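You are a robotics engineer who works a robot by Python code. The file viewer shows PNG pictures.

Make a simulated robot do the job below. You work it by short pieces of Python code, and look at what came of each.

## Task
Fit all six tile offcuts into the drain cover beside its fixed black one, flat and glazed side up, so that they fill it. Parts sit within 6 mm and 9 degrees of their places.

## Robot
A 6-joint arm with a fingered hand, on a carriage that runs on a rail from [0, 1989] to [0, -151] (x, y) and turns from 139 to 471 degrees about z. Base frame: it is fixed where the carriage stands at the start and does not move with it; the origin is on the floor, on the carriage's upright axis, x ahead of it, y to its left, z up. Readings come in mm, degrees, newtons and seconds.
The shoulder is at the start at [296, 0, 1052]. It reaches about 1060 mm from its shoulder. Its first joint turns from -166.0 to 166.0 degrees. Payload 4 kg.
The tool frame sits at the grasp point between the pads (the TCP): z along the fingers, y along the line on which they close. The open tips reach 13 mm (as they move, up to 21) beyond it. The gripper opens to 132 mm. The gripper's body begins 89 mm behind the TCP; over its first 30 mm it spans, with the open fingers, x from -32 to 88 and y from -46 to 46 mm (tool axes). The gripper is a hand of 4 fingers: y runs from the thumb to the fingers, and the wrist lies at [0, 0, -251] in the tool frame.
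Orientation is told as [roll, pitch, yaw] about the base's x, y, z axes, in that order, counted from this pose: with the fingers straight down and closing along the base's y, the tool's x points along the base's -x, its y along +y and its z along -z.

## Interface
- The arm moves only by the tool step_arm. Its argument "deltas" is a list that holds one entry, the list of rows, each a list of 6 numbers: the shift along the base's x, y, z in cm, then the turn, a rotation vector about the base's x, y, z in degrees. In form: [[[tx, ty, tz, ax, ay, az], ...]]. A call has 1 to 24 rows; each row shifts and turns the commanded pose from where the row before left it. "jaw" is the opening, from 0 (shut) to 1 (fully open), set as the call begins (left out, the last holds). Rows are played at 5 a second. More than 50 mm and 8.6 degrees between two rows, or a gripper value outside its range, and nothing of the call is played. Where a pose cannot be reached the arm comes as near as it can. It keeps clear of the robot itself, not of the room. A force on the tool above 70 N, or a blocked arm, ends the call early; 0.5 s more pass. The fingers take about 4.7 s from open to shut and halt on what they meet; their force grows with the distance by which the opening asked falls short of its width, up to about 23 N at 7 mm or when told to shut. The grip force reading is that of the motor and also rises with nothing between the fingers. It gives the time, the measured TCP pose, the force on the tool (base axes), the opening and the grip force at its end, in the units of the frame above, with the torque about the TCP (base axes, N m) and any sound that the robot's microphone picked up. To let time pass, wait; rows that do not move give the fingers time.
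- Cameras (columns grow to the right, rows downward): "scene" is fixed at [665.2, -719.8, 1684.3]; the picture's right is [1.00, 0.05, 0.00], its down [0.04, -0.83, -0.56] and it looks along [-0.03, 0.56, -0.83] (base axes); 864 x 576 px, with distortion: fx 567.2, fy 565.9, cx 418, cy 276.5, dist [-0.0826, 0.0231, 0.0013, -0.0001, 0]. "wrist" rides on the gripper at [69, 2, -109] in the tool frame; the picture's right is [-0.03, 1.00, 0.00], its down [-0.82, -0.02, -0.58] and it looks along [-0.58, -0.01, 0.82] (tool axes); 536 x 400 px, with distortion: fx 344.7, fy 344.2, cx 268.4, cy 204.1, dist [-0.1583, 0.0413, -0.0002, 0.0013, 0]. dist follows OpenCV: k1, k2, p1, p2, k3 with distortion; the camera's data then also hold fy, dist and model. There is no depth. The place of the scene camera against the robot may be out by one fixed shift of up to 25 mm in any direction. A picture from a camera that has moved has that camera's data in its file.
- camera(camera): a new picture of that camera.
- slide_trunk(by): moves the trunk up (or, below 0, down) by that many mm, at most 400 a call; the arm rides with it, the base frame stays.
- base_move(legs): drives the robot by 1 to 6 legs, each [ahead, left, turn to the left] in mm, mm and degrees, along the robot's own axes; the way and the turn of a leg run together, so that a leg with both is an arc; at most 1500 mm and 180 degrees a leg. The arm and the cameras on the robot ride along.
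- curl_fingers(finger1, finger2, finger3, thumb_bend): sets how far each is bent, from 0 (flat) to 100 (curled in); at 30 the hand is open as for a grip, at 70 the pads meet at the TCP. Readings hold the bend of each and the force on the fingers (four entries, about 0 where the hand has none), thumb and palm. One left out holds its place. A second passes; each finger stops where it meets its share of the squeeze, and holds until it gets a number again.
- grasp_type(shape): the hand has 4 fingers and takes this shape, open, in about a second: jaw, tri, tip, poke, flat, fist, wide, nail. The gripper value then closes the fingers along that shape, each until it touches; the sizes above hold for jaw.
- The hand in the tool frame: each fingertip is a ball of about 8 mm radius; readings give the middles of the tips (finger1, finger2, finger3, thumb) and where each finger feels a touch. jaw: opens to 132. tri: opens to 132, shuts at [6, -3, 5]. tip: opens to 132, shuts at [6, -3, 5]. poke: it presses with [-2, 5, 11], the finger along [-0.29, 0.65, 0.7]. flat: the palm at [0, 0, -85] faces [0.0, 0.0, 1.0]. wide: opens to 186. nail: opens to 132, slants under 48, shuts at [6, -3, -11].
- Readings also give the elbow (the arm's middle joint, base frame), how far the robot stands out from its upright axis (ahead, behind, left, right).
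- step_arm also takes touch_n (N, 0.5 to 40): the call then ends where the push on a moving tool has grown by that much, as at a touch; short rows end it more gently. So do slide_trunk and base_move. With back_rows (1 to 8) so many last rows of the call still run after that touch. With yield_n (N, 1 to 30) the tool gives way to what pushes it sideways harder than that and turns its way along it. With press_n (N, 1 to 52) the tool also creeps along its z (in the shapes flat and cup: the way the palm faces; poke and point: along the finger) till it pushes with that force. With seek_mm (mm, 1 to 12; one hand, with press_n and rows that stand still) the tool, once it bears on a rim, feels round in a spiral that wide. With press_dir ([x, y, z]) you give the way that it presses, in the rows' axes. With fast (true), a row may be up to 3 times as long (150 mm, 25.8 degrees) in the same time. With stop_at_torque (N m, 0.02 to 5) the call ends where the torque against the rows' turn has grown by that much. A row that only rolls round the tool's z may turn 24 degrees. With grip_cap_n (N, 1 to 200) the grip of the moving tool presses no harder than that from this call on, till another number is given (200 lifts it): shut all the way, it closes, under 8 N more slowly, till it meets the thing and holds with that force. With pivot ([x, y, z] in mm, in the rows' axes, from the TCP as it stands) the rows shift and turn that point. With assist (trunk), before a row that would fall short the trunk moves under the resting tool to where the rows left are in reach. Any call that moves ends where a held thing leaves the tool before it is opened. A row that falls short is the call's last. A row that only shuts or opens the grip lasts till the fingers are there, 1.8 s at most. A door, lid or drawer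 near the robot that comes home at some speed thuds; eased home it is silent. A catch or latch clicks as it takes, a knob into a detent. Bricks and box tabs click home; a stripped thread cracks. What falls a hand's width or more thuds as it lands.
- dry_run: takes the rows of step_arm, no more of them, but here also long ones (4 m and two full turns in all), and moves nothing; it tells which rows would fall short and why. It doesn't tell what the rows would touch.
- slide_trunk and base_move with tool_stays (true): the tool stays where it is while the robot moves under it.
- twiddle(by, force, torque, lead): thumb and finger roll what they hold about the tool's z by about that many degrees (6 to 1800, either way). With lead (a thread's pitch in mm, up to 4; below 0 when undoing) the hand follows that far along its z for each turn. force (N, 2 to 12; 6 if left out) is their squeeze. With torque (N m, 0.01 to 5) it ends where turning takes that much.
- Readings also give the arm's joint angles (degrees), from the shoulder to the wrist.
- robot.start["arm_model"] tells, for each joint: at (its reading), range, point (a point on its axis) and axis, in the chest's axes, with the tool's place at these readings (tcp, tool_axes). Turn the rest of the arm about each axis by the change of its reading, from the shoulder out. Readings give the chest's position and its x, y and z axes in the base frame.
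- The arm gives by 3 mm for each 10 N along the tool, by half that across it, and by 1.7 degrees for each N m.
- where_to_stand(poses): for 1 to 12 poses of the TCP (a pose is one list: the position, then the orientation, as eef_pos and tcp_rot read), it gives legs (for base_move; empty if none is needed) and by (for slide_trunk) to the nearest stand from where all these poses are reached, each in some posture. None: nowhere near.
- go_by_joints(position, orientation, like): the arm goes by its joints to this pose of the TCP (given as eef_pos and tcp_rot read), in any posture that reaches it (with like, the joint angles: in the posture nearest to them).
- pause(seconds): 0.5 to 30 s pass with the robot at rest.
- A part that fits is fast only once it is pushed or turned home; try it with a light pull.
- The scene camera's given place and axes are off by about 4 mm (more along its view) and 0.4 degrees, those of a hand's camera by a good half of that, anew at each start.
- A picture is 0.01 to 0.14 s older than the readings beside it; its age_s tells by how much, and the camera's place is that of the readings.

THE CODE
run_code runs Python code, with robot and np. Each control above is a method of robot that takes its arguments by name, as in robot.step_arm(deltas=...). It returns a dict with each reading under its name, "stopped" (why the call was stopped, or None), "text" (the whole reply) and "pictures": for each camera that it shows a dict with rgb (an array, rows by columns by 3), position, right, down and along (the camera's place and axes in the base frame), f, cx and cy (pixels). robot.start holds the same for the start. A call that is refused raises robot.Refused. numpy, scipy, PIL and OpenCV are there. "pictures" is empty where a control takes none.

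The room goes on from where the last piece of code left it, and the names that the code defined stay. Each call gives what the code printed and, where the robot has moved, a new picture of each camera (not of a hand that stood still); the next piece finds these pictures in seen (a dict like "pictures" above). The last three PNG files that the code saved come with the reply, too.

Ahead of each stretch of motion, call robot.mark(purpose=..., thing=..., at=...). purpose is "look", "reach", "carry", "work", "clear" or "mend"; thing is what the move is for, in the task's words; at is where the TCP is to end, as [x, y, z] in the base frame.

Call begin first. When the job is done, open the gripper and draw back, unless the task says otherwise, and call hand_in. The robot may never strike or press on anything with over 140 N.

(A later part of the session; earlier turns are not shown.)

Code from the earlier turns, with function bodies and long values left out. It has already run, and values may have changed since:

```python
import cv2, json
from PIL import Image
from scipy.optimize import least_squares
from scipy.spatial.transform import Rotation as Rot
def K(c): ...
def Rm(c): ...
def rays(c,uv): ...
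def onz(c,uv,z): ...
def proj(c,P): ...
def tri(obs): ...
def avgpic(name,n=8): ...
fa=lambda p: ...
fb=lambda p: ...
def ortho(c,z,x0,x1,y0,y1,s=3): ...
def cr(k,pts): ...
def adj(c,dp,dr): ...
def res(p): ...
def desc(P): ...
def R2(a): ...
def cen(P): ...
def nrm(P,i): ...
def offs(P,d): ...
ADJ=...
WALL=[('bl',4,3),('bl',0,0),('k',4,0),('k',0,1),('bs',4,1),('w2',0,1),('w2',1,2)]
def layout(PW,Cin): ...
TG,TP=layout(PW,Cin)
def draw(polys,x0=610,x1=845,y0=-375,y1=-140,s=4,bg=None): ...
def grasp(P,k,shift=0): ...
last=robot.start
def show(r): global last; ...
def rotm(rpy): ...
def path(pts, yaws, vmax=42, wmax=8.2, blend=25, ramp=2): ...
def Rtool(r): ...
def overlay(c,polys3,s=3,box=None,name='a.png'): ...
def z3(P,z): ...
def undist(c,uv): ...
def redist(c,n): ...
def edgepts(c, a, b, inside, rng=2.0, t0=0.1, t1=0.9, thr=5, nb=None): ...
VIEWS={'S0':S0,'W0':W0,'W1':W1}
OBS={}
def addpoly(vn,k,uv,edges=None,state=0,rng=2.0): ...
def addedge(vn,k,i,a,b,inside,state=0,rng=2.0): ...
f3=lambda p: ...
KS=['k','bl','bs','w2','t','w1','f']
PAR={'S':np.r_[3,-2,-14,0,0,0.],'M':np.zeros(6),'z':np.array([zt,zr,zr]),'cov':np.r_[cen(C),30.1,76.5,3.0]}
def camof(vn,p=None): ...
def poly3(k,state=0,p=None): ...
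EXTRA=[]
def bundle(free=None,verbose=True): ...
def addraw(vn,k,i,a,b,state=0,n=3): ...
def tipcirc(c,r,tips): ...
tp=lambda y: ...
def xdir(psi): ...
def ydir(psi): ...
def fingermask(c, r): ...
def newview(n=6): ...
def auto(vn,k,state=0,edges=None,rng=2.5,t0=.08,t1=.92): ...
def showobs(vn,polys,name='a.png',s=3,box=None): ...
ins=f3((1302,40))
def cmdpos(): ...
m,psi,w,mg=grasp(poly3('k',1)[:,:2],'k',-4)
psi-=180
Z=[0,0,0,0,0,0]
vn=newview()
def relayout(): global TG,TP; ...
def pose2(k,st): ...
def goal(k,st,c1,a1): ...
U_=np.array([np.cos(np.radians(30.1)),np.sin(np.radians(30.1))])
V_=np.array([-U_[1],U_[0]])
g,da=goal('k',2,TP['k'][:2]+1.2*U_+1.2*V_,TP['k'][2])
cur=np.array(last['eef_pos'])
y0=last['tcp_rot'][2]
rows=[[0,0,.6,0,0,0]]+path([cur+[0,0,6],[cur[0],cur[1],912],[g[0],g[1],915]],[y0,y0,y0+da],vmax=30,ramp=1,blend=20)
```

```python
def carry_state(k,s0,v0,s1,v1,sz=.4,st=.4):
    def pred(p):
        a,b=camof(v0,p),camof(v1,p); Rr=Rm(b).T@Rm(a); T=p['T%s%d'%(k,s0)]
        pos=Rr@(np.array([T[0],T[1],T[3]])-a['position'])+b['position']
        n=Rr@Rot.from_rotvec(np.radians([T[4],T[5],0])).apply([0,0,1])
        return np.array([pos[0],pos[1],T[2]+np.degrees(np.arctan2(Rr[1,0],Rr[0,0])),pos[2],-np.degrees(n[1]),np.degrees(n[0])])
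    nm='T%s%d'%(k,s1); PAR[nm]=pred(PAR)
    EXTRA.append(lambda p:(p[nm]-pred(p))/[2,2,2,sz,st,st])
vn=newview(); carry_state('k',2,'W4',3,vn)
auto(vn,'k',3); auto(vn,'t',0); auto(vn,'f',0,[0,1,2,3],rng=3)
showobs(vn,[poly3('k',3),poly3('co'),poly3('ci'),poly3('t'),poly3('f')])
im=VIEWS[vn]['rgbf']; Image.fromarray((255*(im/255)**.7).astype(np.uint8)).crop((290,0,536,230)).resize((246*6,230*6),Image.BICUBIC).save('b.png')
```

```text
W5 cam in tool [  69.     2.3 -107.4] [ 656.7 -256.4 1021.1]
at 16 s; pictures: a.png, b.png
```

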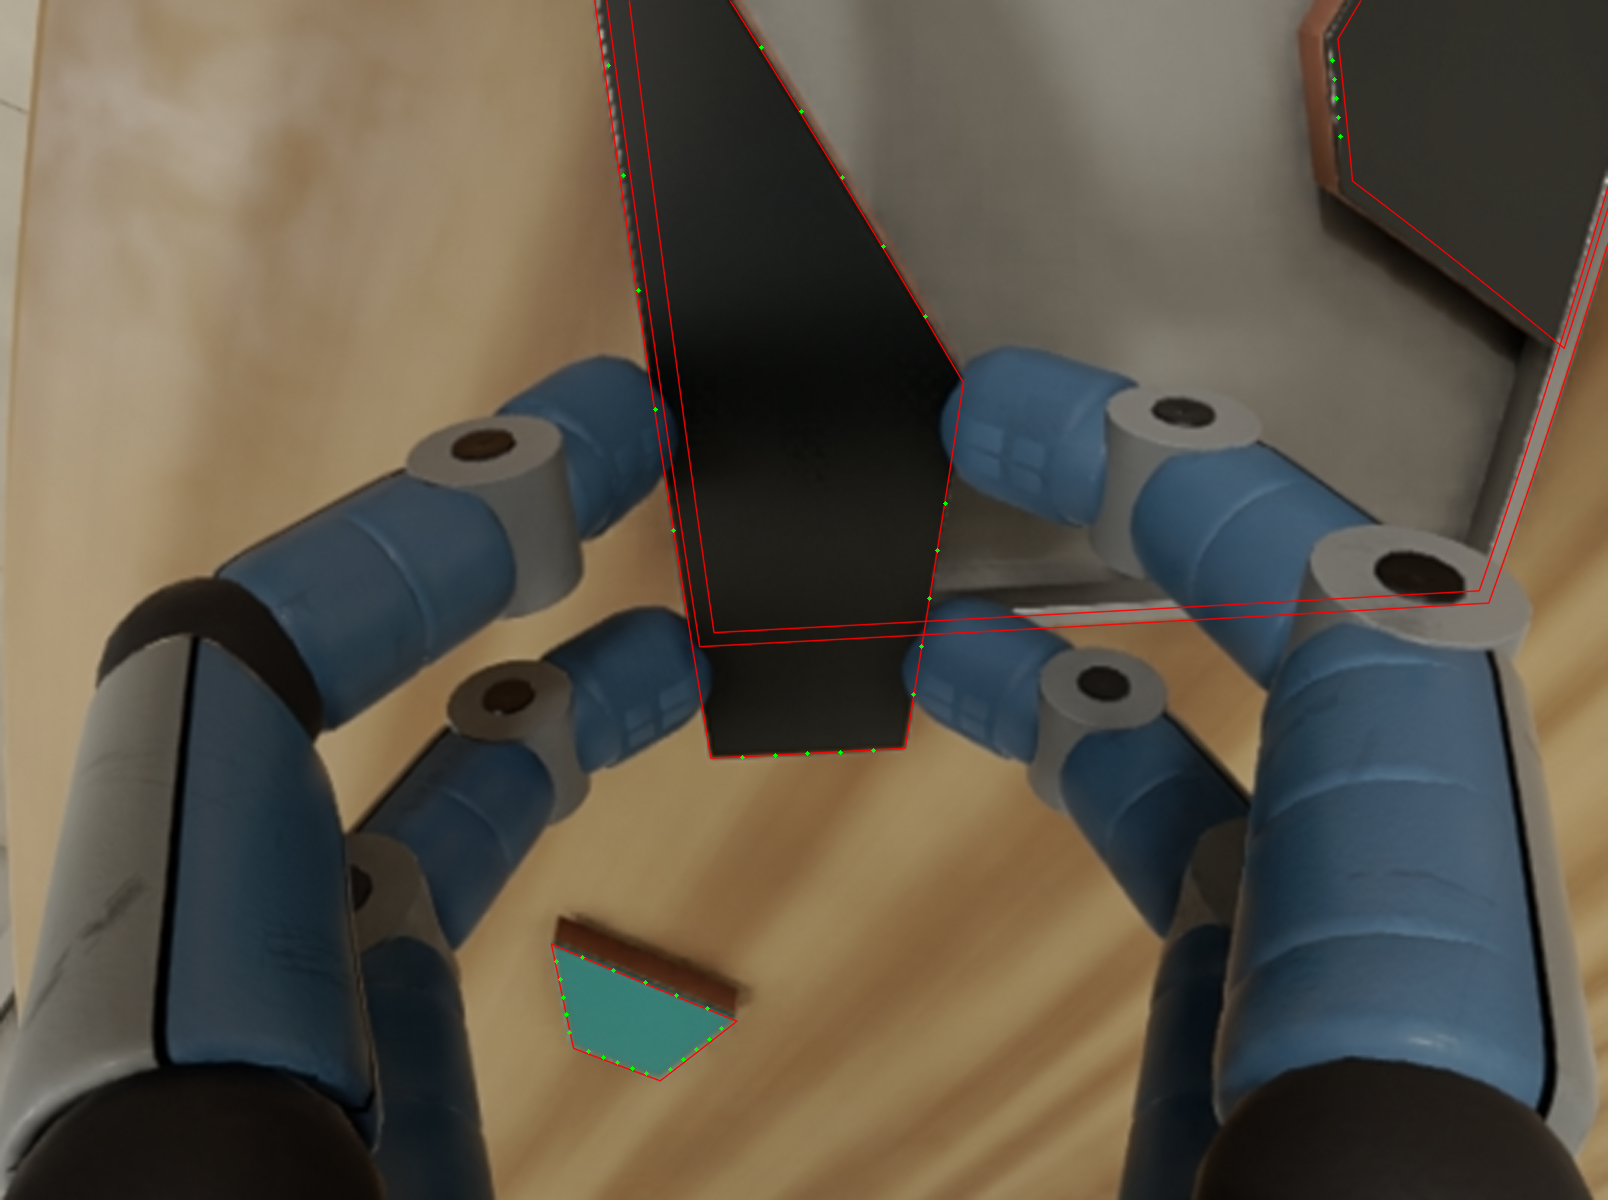

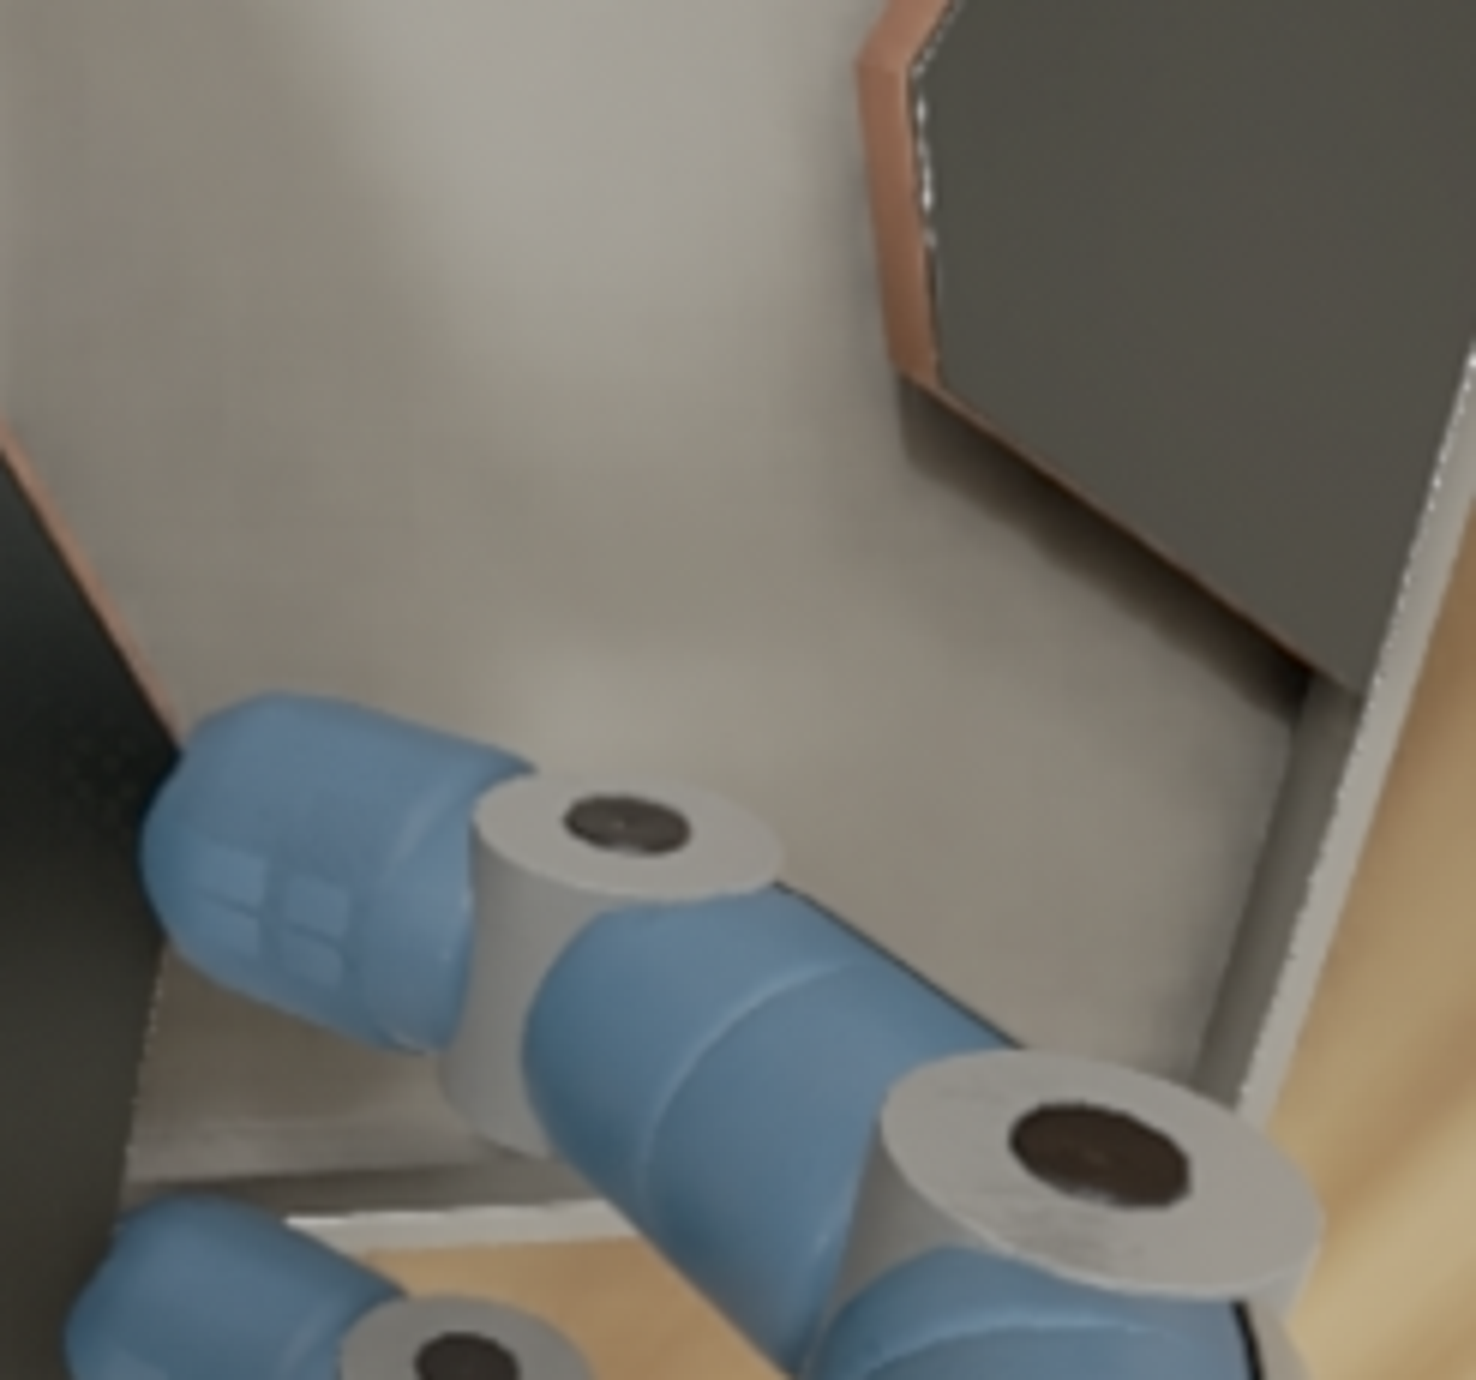

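```python
f6=lambda p:np.array([290,0])+(np.array(p,float)+.5)/6-.5
addraw('W5','f',0,f6((951,0)),f6((909,66)),n=3)
addraw('W5','f',1,f6((909,68)),f6((938,388)),n=20)
addraw('W5','f',2,f6((938,388)),f6((1360,700)),n=20)
addedge('W5','ci',2,f6((1466,360)),f6((1240,1098)),f6((1470,900)),rng=1.2)
addedge('W5','co',2,f6((1470,500)),f6((1270,1120)),f6((1000,700)),rng=1.5)
addedge('W5','ci',1,f6((310,1217)),f6((590,1200)),f6((450,1400)),rng=1.2)
addedge('W5','co',1,f6((370,1253)),f6((625,1237)),f6((450,1000)),rng=1.5)
addraw('W3','ci',0,f3((1283,2)),f3((1303,22)),n=4); addraw('W3','ci',1,f3((1305,22)),f3((1326,2)),n=4)
EXTRA.append(lambda p:[(p['z'][2]-p['z'][1])/.5])
bundle()
for k in KS: print(k,poly3(k)[:,:2].round(1).tolist(),'\n  ',desc(poly3(k)[:,:2]))
relayout(); print(TP)
showobs('W5',[poly3('k',3),poly3('co'),poly3('ci'),poly3('ci')-[0,0,8],poly3('t'),poly3('f'),poly3('f')-[0,0,8]],s=6,box=(290,0,536,230))
showobs('S0',[poly3('co'),poly3('ci'),poly3('f')],s=9,box=(395,255,545,390),name='b.png')
Image.fromarray(draw({**TG,'':poly3('ci')[:,:2]},x0=600,x1=835)).save('c.png')
```

```text
S [ -6.5    6.79 -26.46  -0.39   0.11  -0.09] +- [3.48 3.41 3.85 0.26 0.23 0.16]
M [ 0.25 -0.82 -2.14 -0.06 -0.01  0.02] +- [0.74 0.66 0.96 0.1  0.12 0.14]
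z [860.21 870.2  870.78] +- [0.67 0.91 1.06]
cov [ 715.54 -262.46   30.38   75.06    3.69] +- [1.07 0.94 0.21 0.35 0.08]
VW0 [-0.07 -0.01 -0.01  0.02  0.05  0.08] +- [0.48 0.49 0.47 0.1  0.09 0.09]
VW1 [ 0.09 -0.29  0.18 -0.05  0.   -0.05] +- [0.39 0.41 0.39 0.11 0.1  0.1 ]
Tk1 [ 629.81 -385.87    4.97  860.21    0.      0.  ] +- [0.37 0.4  0.23 0.67 0.02 0.02]
VW2 [ 0.39  0.25 -0.61  0.01 -0.06 -0.03] +- [0.37 0.38 0.44 0.11 0.11 0.11]
VW3 [-0.33  0.19  0.38 -0.02  0.05  0.02] +- [0.36 0.34 0.37 0.11 0.11 0.11]
VW4 [-0.1  -0.11 -0.07  0.01 -0.01 -0.02] +- [0.36 0.34 0.38 0.11 0.11 0.12]
Tk2 [ 631.52 -386.42    3.87  860.23   -0.12    0.15] +- [0.41 0.48 0.25 0.72 0.28 0.29]
VW5 [ 0.06 -0.03  0.09 -0.06  0.04 -0.01] +- [0.45 0.43 0.41 0.09 0.11 0.1 ]
Tk3 [ 684.64 -299.68   52.1   908.57   -0.06    0.28] +- [0.57 0.63 0.24 0.85 0.41 0.49]
resid ('S0', 'co', 0, 2) [-2.6 -1.5] 2
rms 0.6639869269032308
k [[578.9, -504.4], [605.9, -515.4], [634.5, -465.1], [628.3, -410.5], [623.0, -396.4]] 
   L [ 29.1  57.8  55.   15.1 116.6] dir [ -22.1   60.3   96.5  110.7 -112.2] ang [ 89.9  97.6 143.8 165.8  42.9] A 3073
bl [[780.8, -58.8], [791.0, -77.4], [806.8, -81.9], [882.4, -55.3], [880.1, -2.8]] 
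   L [ 21.2  16.4  80.2  52.6 114.1] dir [ -61.1  -16.1   19.3   92.5 -150.6] ang [ 90.5 135.  144.6 106.8  63.1] A 4017
bs [[951.1, -284.4], [959.1, -306.9], [1001.2, -310.6], [1016.4, -285.3], [972.1, -249.8]] 
   L [23.8 42.2 29.5 56.8 40.5] dir [ -70.4   -5.    58.9  141.3 -121.2] ang [129.2 114.5 116.1  97.6  82.5] A 2430
w2 [[851.3, 22.8], [903.8, 65.4], [875.8, 99.8], [851.1, 45.6]] 
   L [67.6 44.3 59.6 22.8] dir [  39.   129.1 -114.5  -89.6] ang [ 51.3  89.9  63.6 155.1] A 1783
t [[693.6, -477.5], [713.7, -521.9], [742.1, -526.5], [749.4, -486.9]] 
   L [48.7 28.7 40.2 56.6] dir [-65.6  -9.1  79.5 170.4] ang [ 56.  123.5  91.4  89.1] A 1720
w1 [[671.1, -10.8], [718.7, 17.4], [717.6, 48.6], [703.4, 74.8], [682.7, 67.8]] 
   L [55.4 31.2 29.8 21.8 79.5] dir [  30.6   92.1  118.4 -161.4  -98.4] ang [ 51.  118.5 153.8  99.8 117. ] A 2561
f [[721.3, -177.2], [723.4, -231.4], [739.5, -247.6], [789.9, -248.2], [741.4, -163.7]] 
   L [54.3 22.8 50.3 97.5 24.2] dir [ -87.8  -45.    -0.8  119.8 -146.1] ang [121.7 137.2 135.8  59.4  85.9] A 3363
gaps [1.72 1.35] rms 0.37
{'bl': array([ 677.80720357, -225.32690286,    0.71964149]), 'k': array([ 678.84206998, -308.61283887,   52.45249286]), 'bs': array([ 725.746065  , -307.08442729,  151.4661903 ]), 'w2': array([ 781.91829699, -286.75630356,   -8.54154849]), 't': array([ 753.28583883, -268.34354758, -113.84076735]), 'w1': array([ 698.04646291, -260.60059685,  -61.48449366])}
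at 16 s; pictures: a.png, b.png, c.png
```

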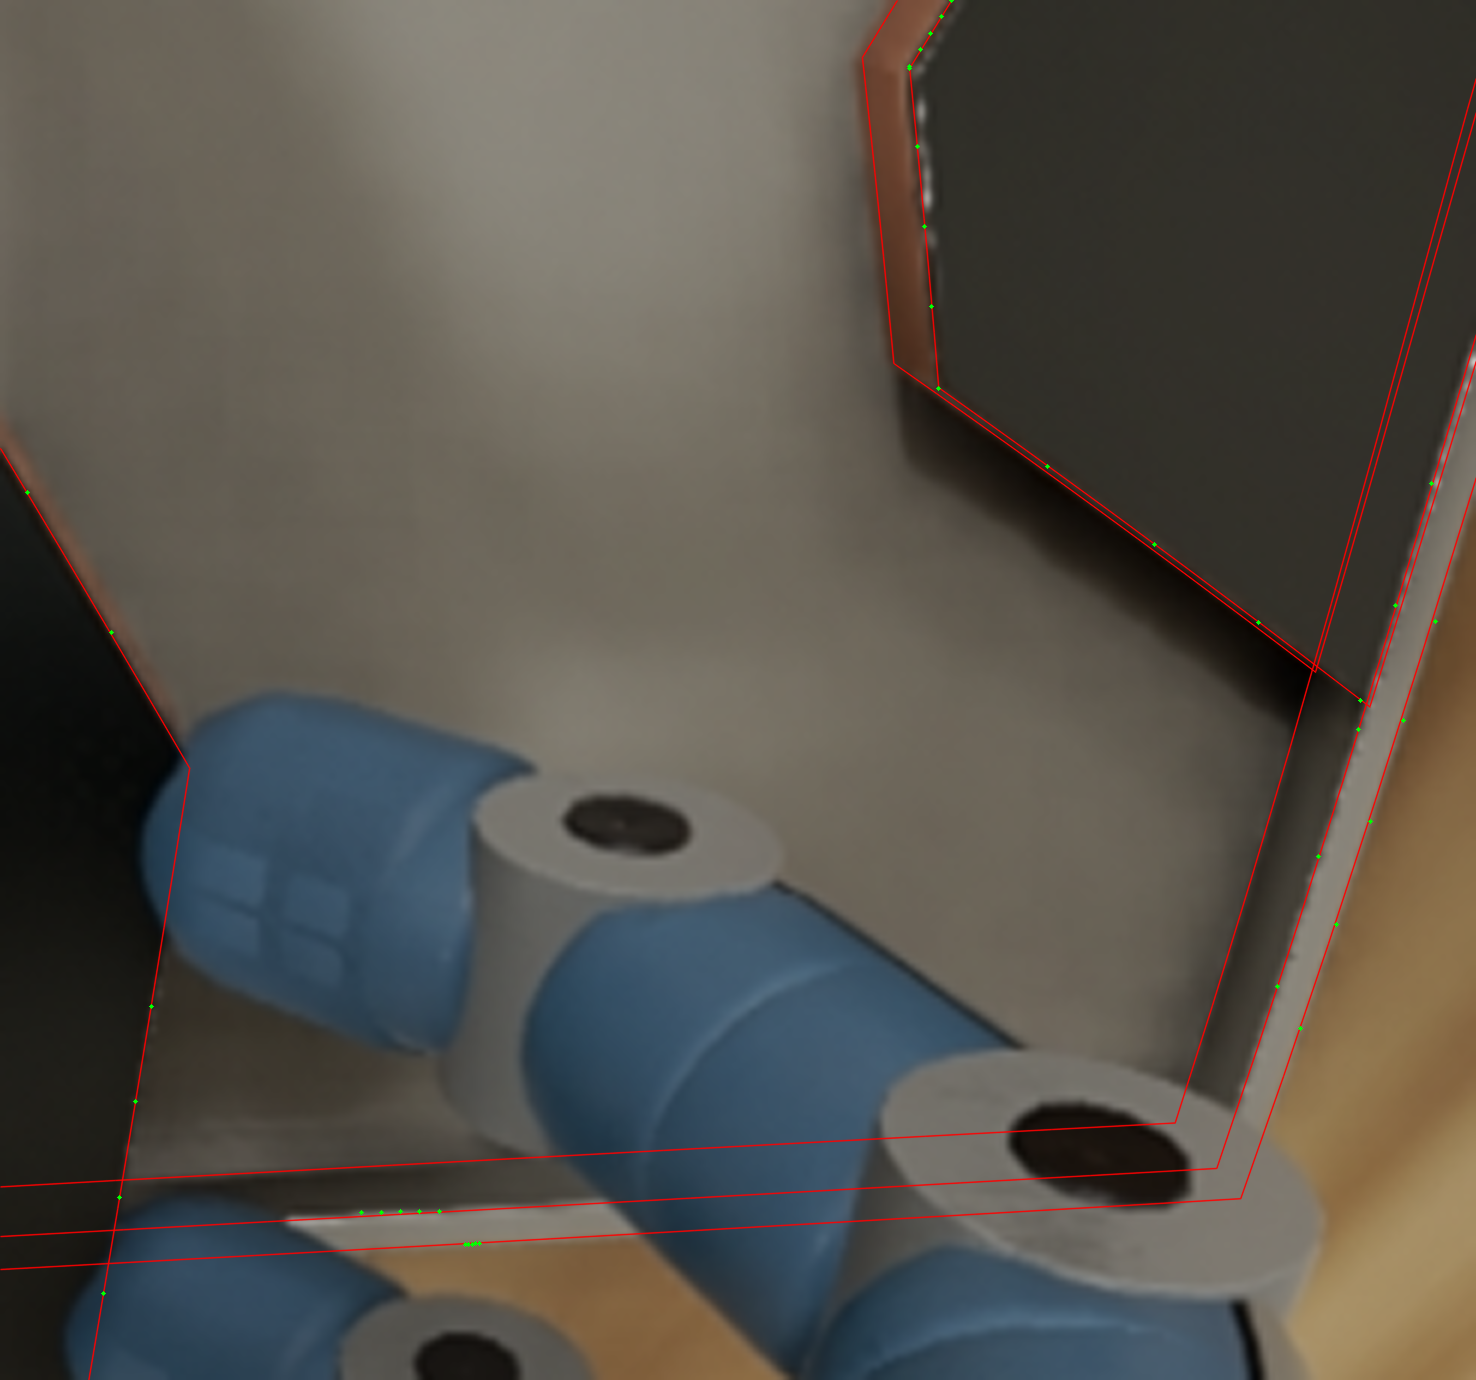

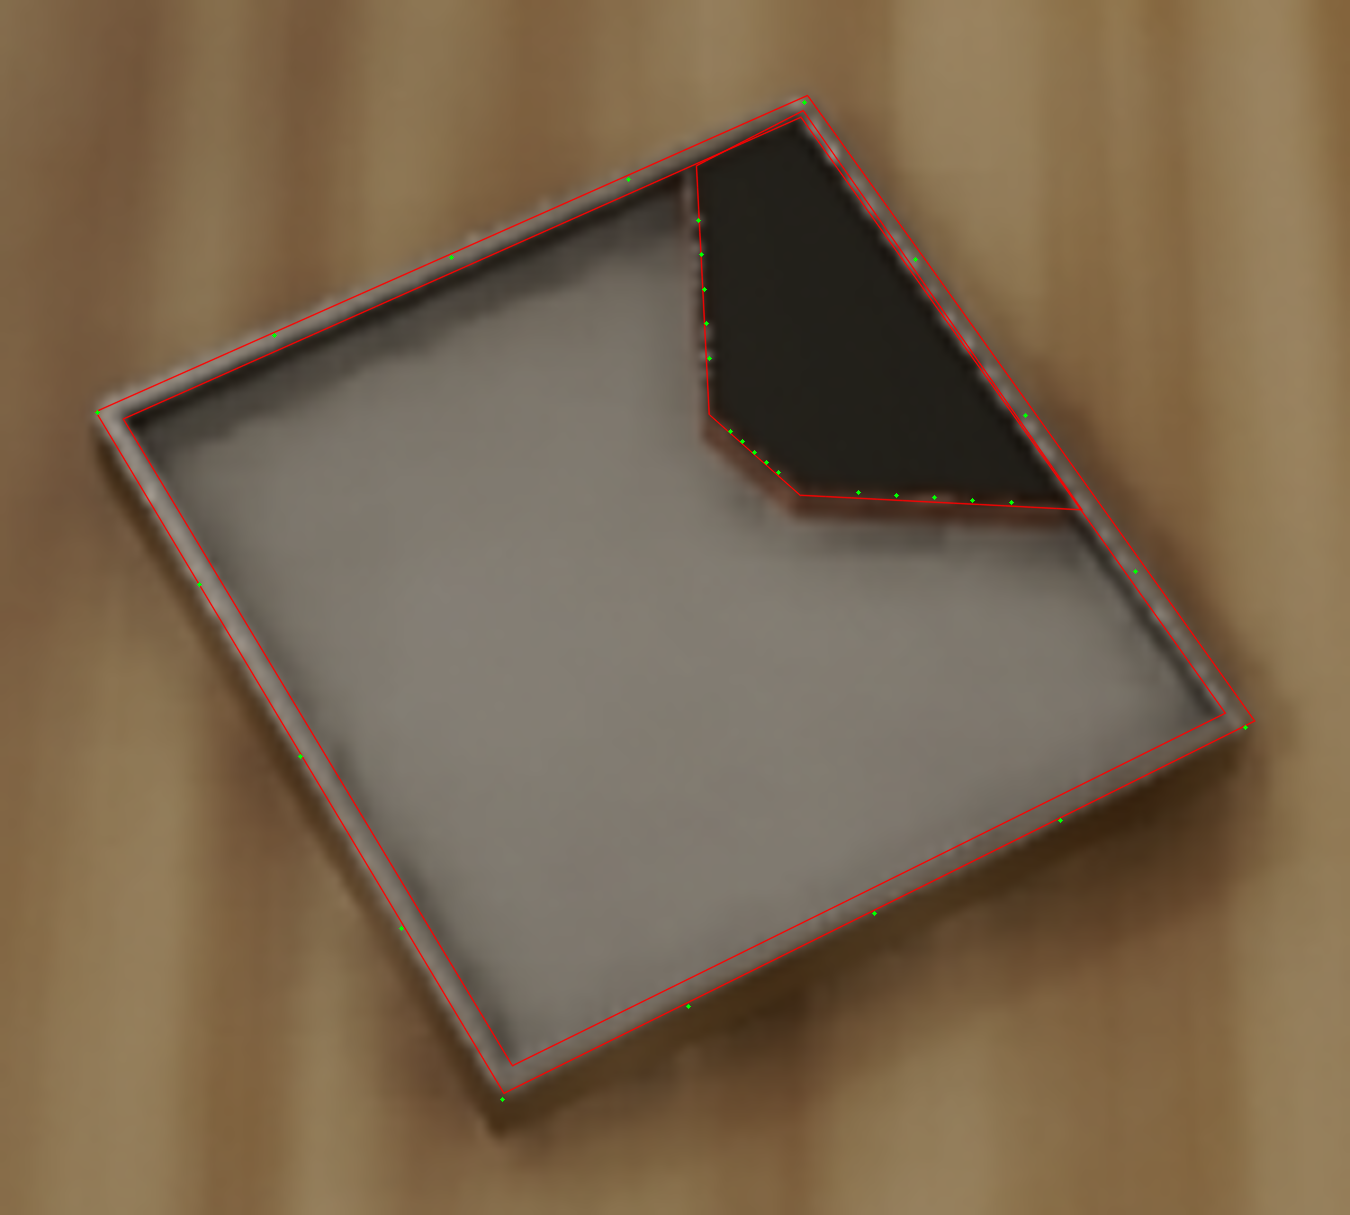

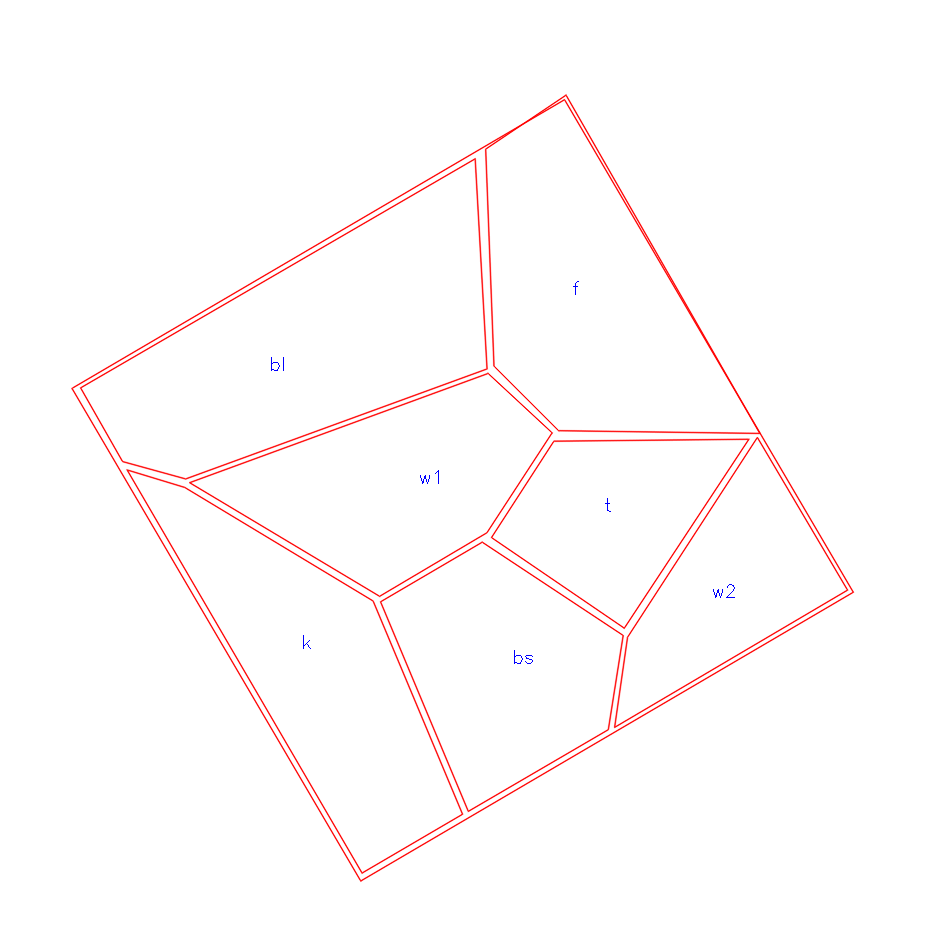

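```python
def uv():
    a=np.radians(PAR['cov'][2]); return np.array([np.cos(a),np.sin(a)]),np.array([-np.sin(a),np.cos(a)])
PLACED={'f':0}
def gaps(k,P):
    Ci=poly3('ci')[:,:2]; P=P[:,:2]; o={}
    for a,i,w in WALL:
        if a==k: o['wall%d'%w]=[float(nrm(Ci,w)@(Ci[w]-P[q])) for q in(i,(i+1)%len(P))]
    for a,i,b,j in ADJ:
        if b==k: a,i,b,j=b,j,a,i
        if a==k and b in PLACED:
            Q=poly3(b,PLACED[b])[:,:2]; o[b]=[float(nrm(Q,j)@(P[q]-Q[j])) for q in(i,(i+1)%len(P))]
    return o
def pg(k,P): print(k,{a:np.round(b,1).tolist() for a,b in gaps(k,P).items()})
pg('k',poly3('k',3)); pg('k',TG['k'])
def target(k,want):
    P0=poly3(k)[:,:2]; P0=P0-cen(P0)
    f=lambda x:P0@R2(x[2]).T+x[:2]
    def r(x):
        G=gaps(k,f(x)); return np.concatenate([np.array(G[a])-(x[3] if v is None else v) for a,v in want.items()]+[[1e-4*x[3]]])
    x=least_squares(r,np.r_[TP[k],2]).x; pg(k,f(x)); return x[:2],x[2]
c1,a1=target('k',{'wall0':1.2,'wall1':1.2})
g,da=goal('k',3,c1,a1); cp=cmdpos(); print(g,da,cp,last['eef_pos'])
```

```text
k {'wall0': [3.0, 2.0], 'wall1': [3.1, 2.9]}
k {'wall0': [1.6, 1.3], 'wall1': [1.5, 1.5]}
k {'wall0': [1.2, 1.2], 'wall1': [1.2, 1.2]}
[ 686.93777077 -319.95341045] 0.4849976947866139 [ 688.38269897 -319.66620562  912.97200844] [687.0, -317.8, 913.3]
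at 16 s; pictures: scene, wrist
```

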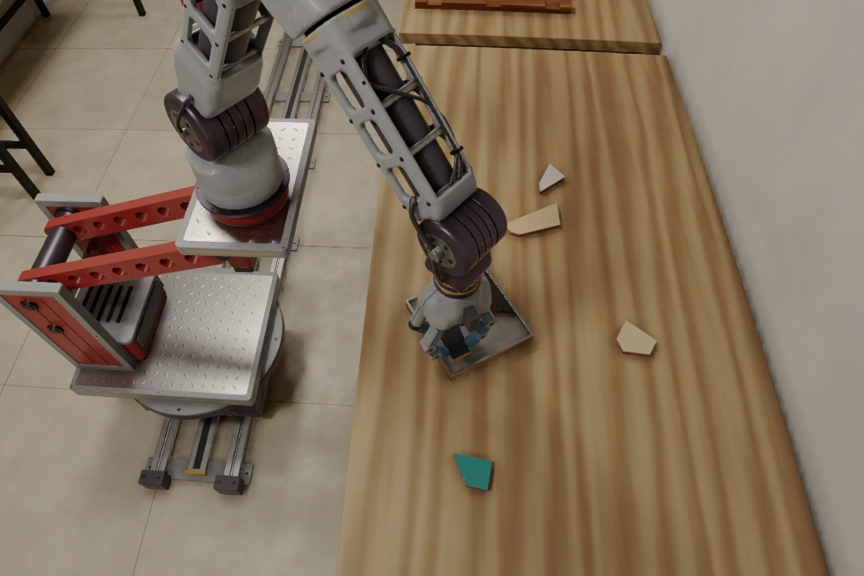

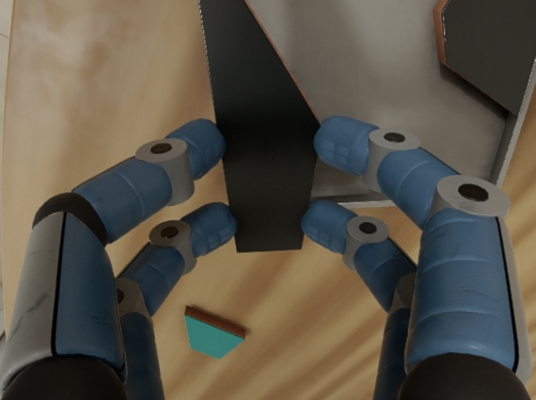

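```python
d=np.array([-.5,-1.5,-26])
show(robot.step_arm(deltas=[[[*(d*f/10).tolist(),0,0,float(da*f)] for f in(.4,.35,.2,.05)]]))
def cover_auto(vn,edges=range(4),rng=2.5):
    auto(vn,'co',0,edges,rng,.03,.97); auto(vn,'ci',0,edges,rng,.03,.97)
vn=newview(); carry_state('k',3,'W5',4,vn)
auto(vn,'k',4); auto(vn,'t',0); auto(vn,'f',0,[0,1,2],rng=2.5); cover_auto(vn)
showobs(vn,[poly3('k',4),poly3('co'),poly3('ci'),poly3('t'),poly3('f')])
```

```text
{'stopped': None, 'clock': 17.1, 'eef_pos': [686.4, -321.0, 886.6], 'tcp_rot': [-0.2, 0.0, -61.7], 'wrist_force': [-0.1, -0.1, -0.3], 'width': 30.6, 'finger_force': 9.9, 'finger forces': [8.5, 8.6, 7.7, 0.1, 9.4, 0.0], 'fingertips': [[18.6, 24.7, 4.1], [-17.5, 22.3, 5.0], [-17.7, -20.6, 5.2], [17.9, -22.2, 4.8]], 'joint angles': [39.3, 28.6, 0.0, 112.4, -0.3, 39.0, -67.3]}
W6 cam in tool [  69.9    2.9 -109.2] [ 656.1 -257.9  995.8]
at 17 s; pictures: scene, wrist, a.png
```

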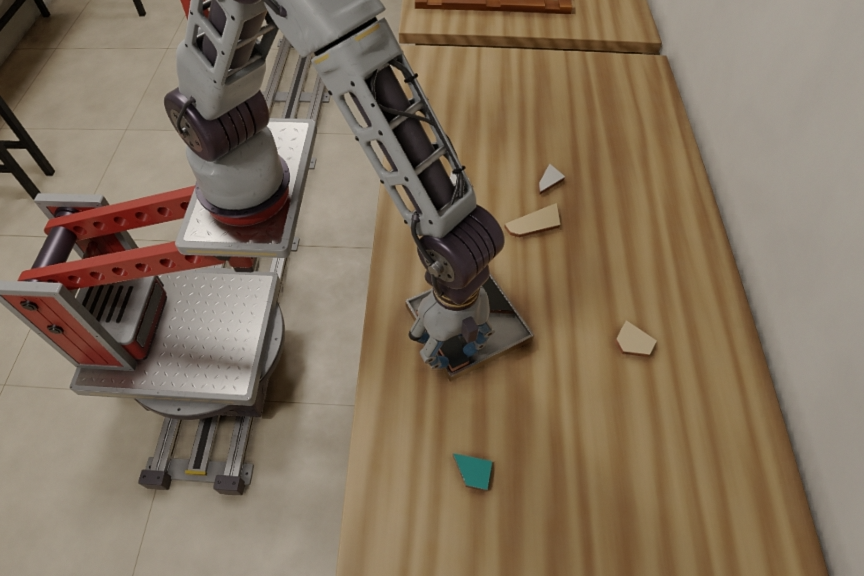

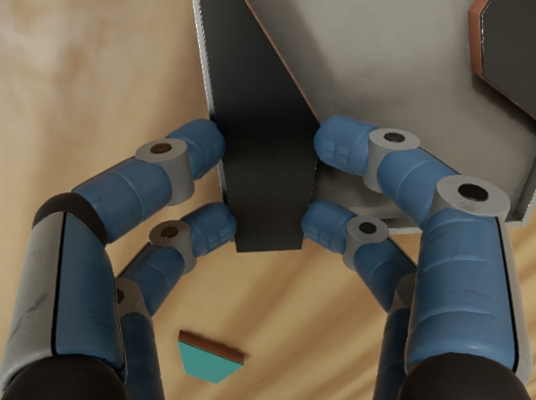

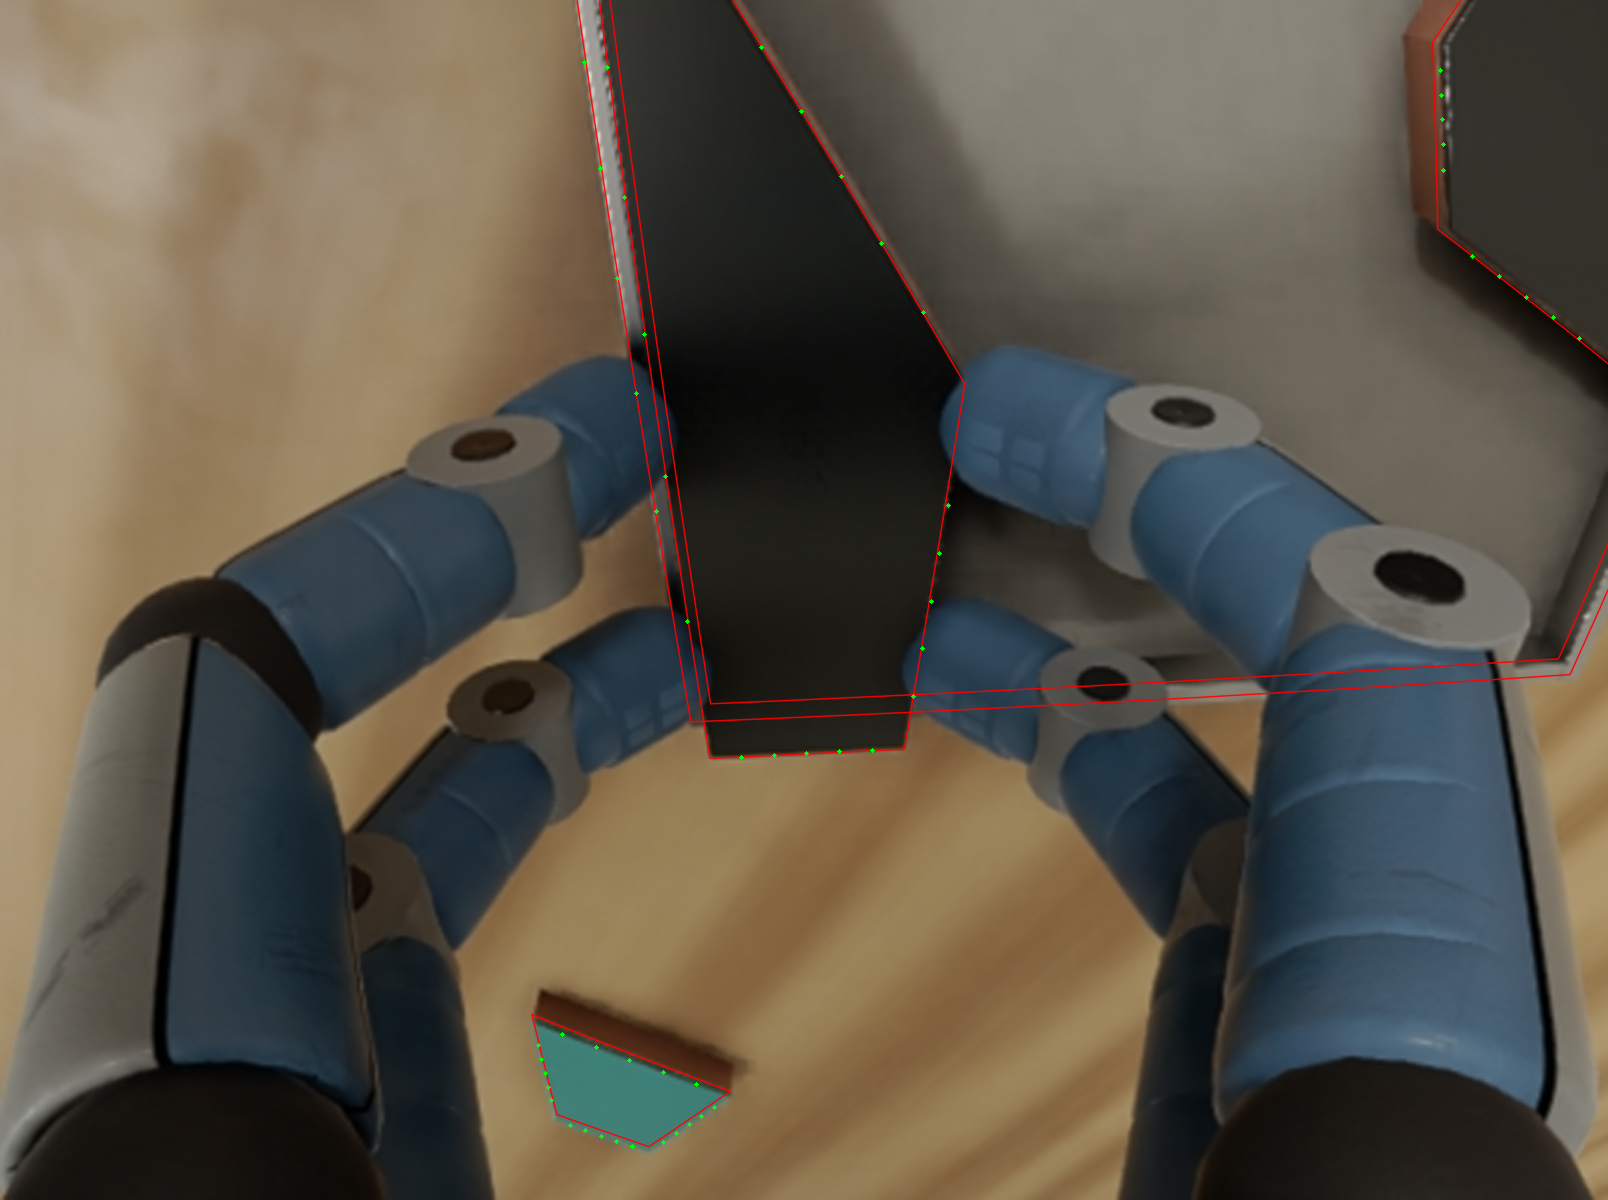

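```python
OBS.pop(('W6','ci',0,0),None)
def zoom(vn,box,s=8,name='b.png',gam=.7):
    im=VIEWS[vn]['rgbf']; Image.fromarray((255*(im/255)**gam).astype(np.uint8)).crop(box).resize(((box[2]-box[0])*s,(box[3]-box[1])*s),Image.BICUBIC).save(name)
mk=VIEWS['W6'].pop('mask')
def seg(vn,a,b,ins,rng=1.5): return edgepts(VIEWS[vn],np.array(a),np.array(b),np.array(ins),rng,.05,.95)[0].mean(0)
OBS[('W6','ci',0,1)]=(np.array([seg('W6',f3((1180,684)),f3((1260,680)),f3((1220,800))),seg('W6',f3((1510,663)),f3((1550,661)),f3((1530,800)))]),20,0)
OBS[('W6','co',0,1)]=(np.array([seg('W6',f3((1180,704)),f3((1255,699)),f3((1220,500))),seg('W6',f3((1515,682)),f3((1560,679)),f3((1530,500)))]),20,0)
addedge('W6','co',2,f3((1577,672)),f3((1600,615)),f3((1400,600)))
VIEWS['W6']['mask']=mk
bundle(verbose=False); print(PAR['z'],PAR['cov'],PAR['Tk4'],PAR['VW6']); pg('k',poly3('k',4))
showobs('W6',[poly3('k',4)-[0,0,poly3('k',4)[0,2]-PAR['z'][1]],poly3('co'),poly3('ci'),poly3('t'),poly3('f')],box=(170,0,536,270),s=4)
S=avgpic('scene',4); VIEWS['Sx']=S; overlay(camof('Sx'),[poly3('k',4),poly3('ci')],s=10,box=(410,320,500,390),name='b.png');
```

```text
resid ('S0', 'co', 0, 2) [-3.  -1.4] 2
rms 0.677010526981887
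[860.23152945 870.06459826 870.66690773] [ 715.53758149 -262.09370726   30.5460519    75.19328418    3.71318243] [ 684.38354466 -301.77897616   52.49404212  882.77290891   -0.18628901    0.51811759] [-0.02871058 -0.08806297 -0.91221365  0.06975167  0.0789965  -0.01412184]
k {'wall0': [1.3, 0.7], 'wall1': [1.5, 1.4]}
at 17 s; pictures: a.png, b.png
```

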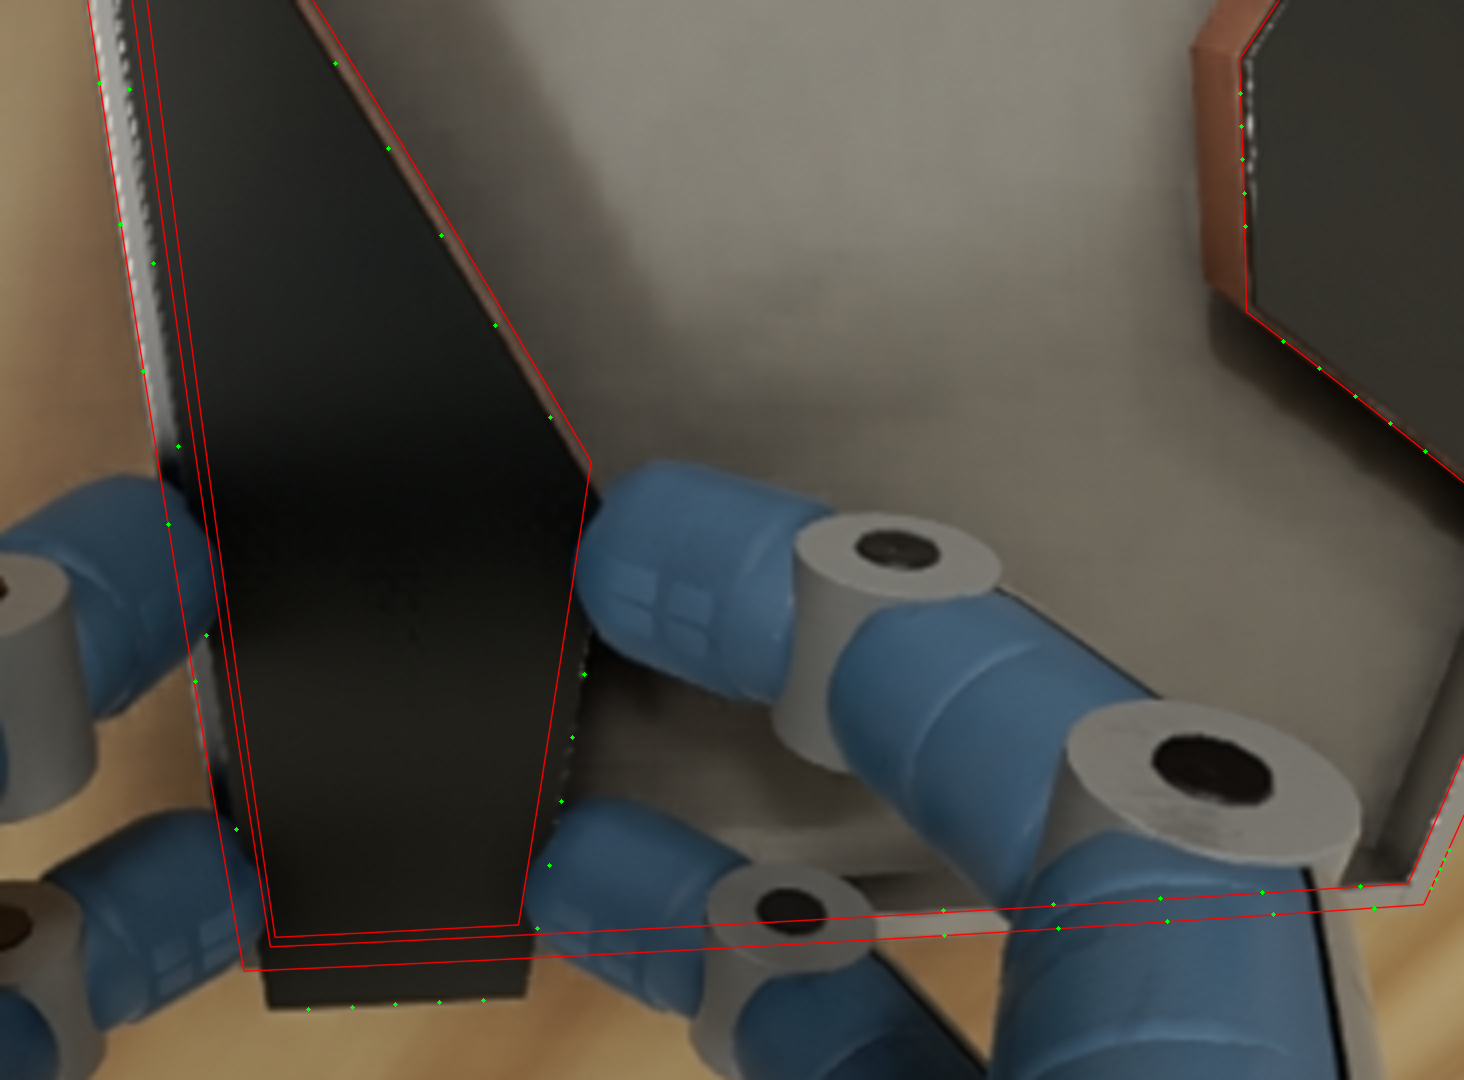

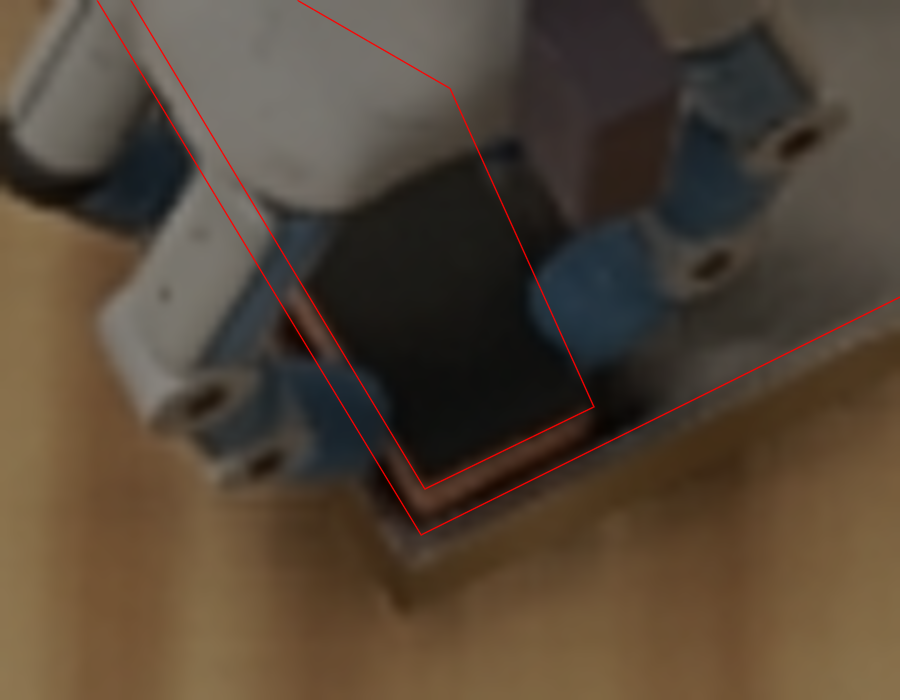

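```python
U_,V_=uv()
rows=[[*(U_*.03).tolist(),-.2,0,0,.25]]+[[0,0,-.1,0,0,0]]*4
show(robot.step_arm(deltas=[rows],touch_n=2))
vn=newview(); carry_state('k',4,'W6',5,vn)
auto(vn,'k',5); auto(vn,'t',0); auto(vn,'f',0,[0,1,2],rng=2.5); cover_auto(vn); OBS.pop((vn,'ci',0,0),None)
bundle(['V'+vn,'Tk5']); pg('k',poly3('k',5))
showobs(vn,[poly3('k',5),poly3('co'),poly3('ci'),poly3('t'),poly3('f')])
```

```text
{'stopped': "stopped in row 4: the force on the tool changed by as much as was asked; the commanded pose now lies on the row's line, as far along as the tool got", 'clock': 18.5, 'eef_pos': [688.9, -318.6, 884.3], 'tcp_rot': [-0.2, -0.1, -61.7], 'wrist_force': [0.2, -0.1, -0.5], 'width': 30.3, 'finger_force': 9.7, 'finger forces': [8.7, 8.8, 8.5, 0.0, 9.7, 0.1], 'fingertips': [[18.6, 24.7, 4.1], [-18.2, 21.1, 4.4], [-17.7, -20.6, 5.2], [17.9, -22.2, 4.8]], 'joint angles': [39.1, 28.9, 0.0, 112.5, -0.4, 38.6, -67.1]}
W7 cam in tool [  67.1    0.6 -107.9] [ 657.9 -258.9  992.1]
VW7 [-0.54  0.89 -0.71 -0.05  0.06  0.03] +- [0.28 0.2  0.2  0.05 0.11 0.06]
Tk5 [ 686.06 -302.16   52.41  879.13    0.06    0.53] +- [0.19 0.2  0.15 0.32 0.33 0.39]
resid ('S0', 'co', 0, 2) [-3.  -1.4] 2
rms 0.6728664476511756
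k {'wall0': [2.7, 1.9], 'wall1': [0.3, 0.2]}
at 18 s; pictures: scene, wrist, a.png
```

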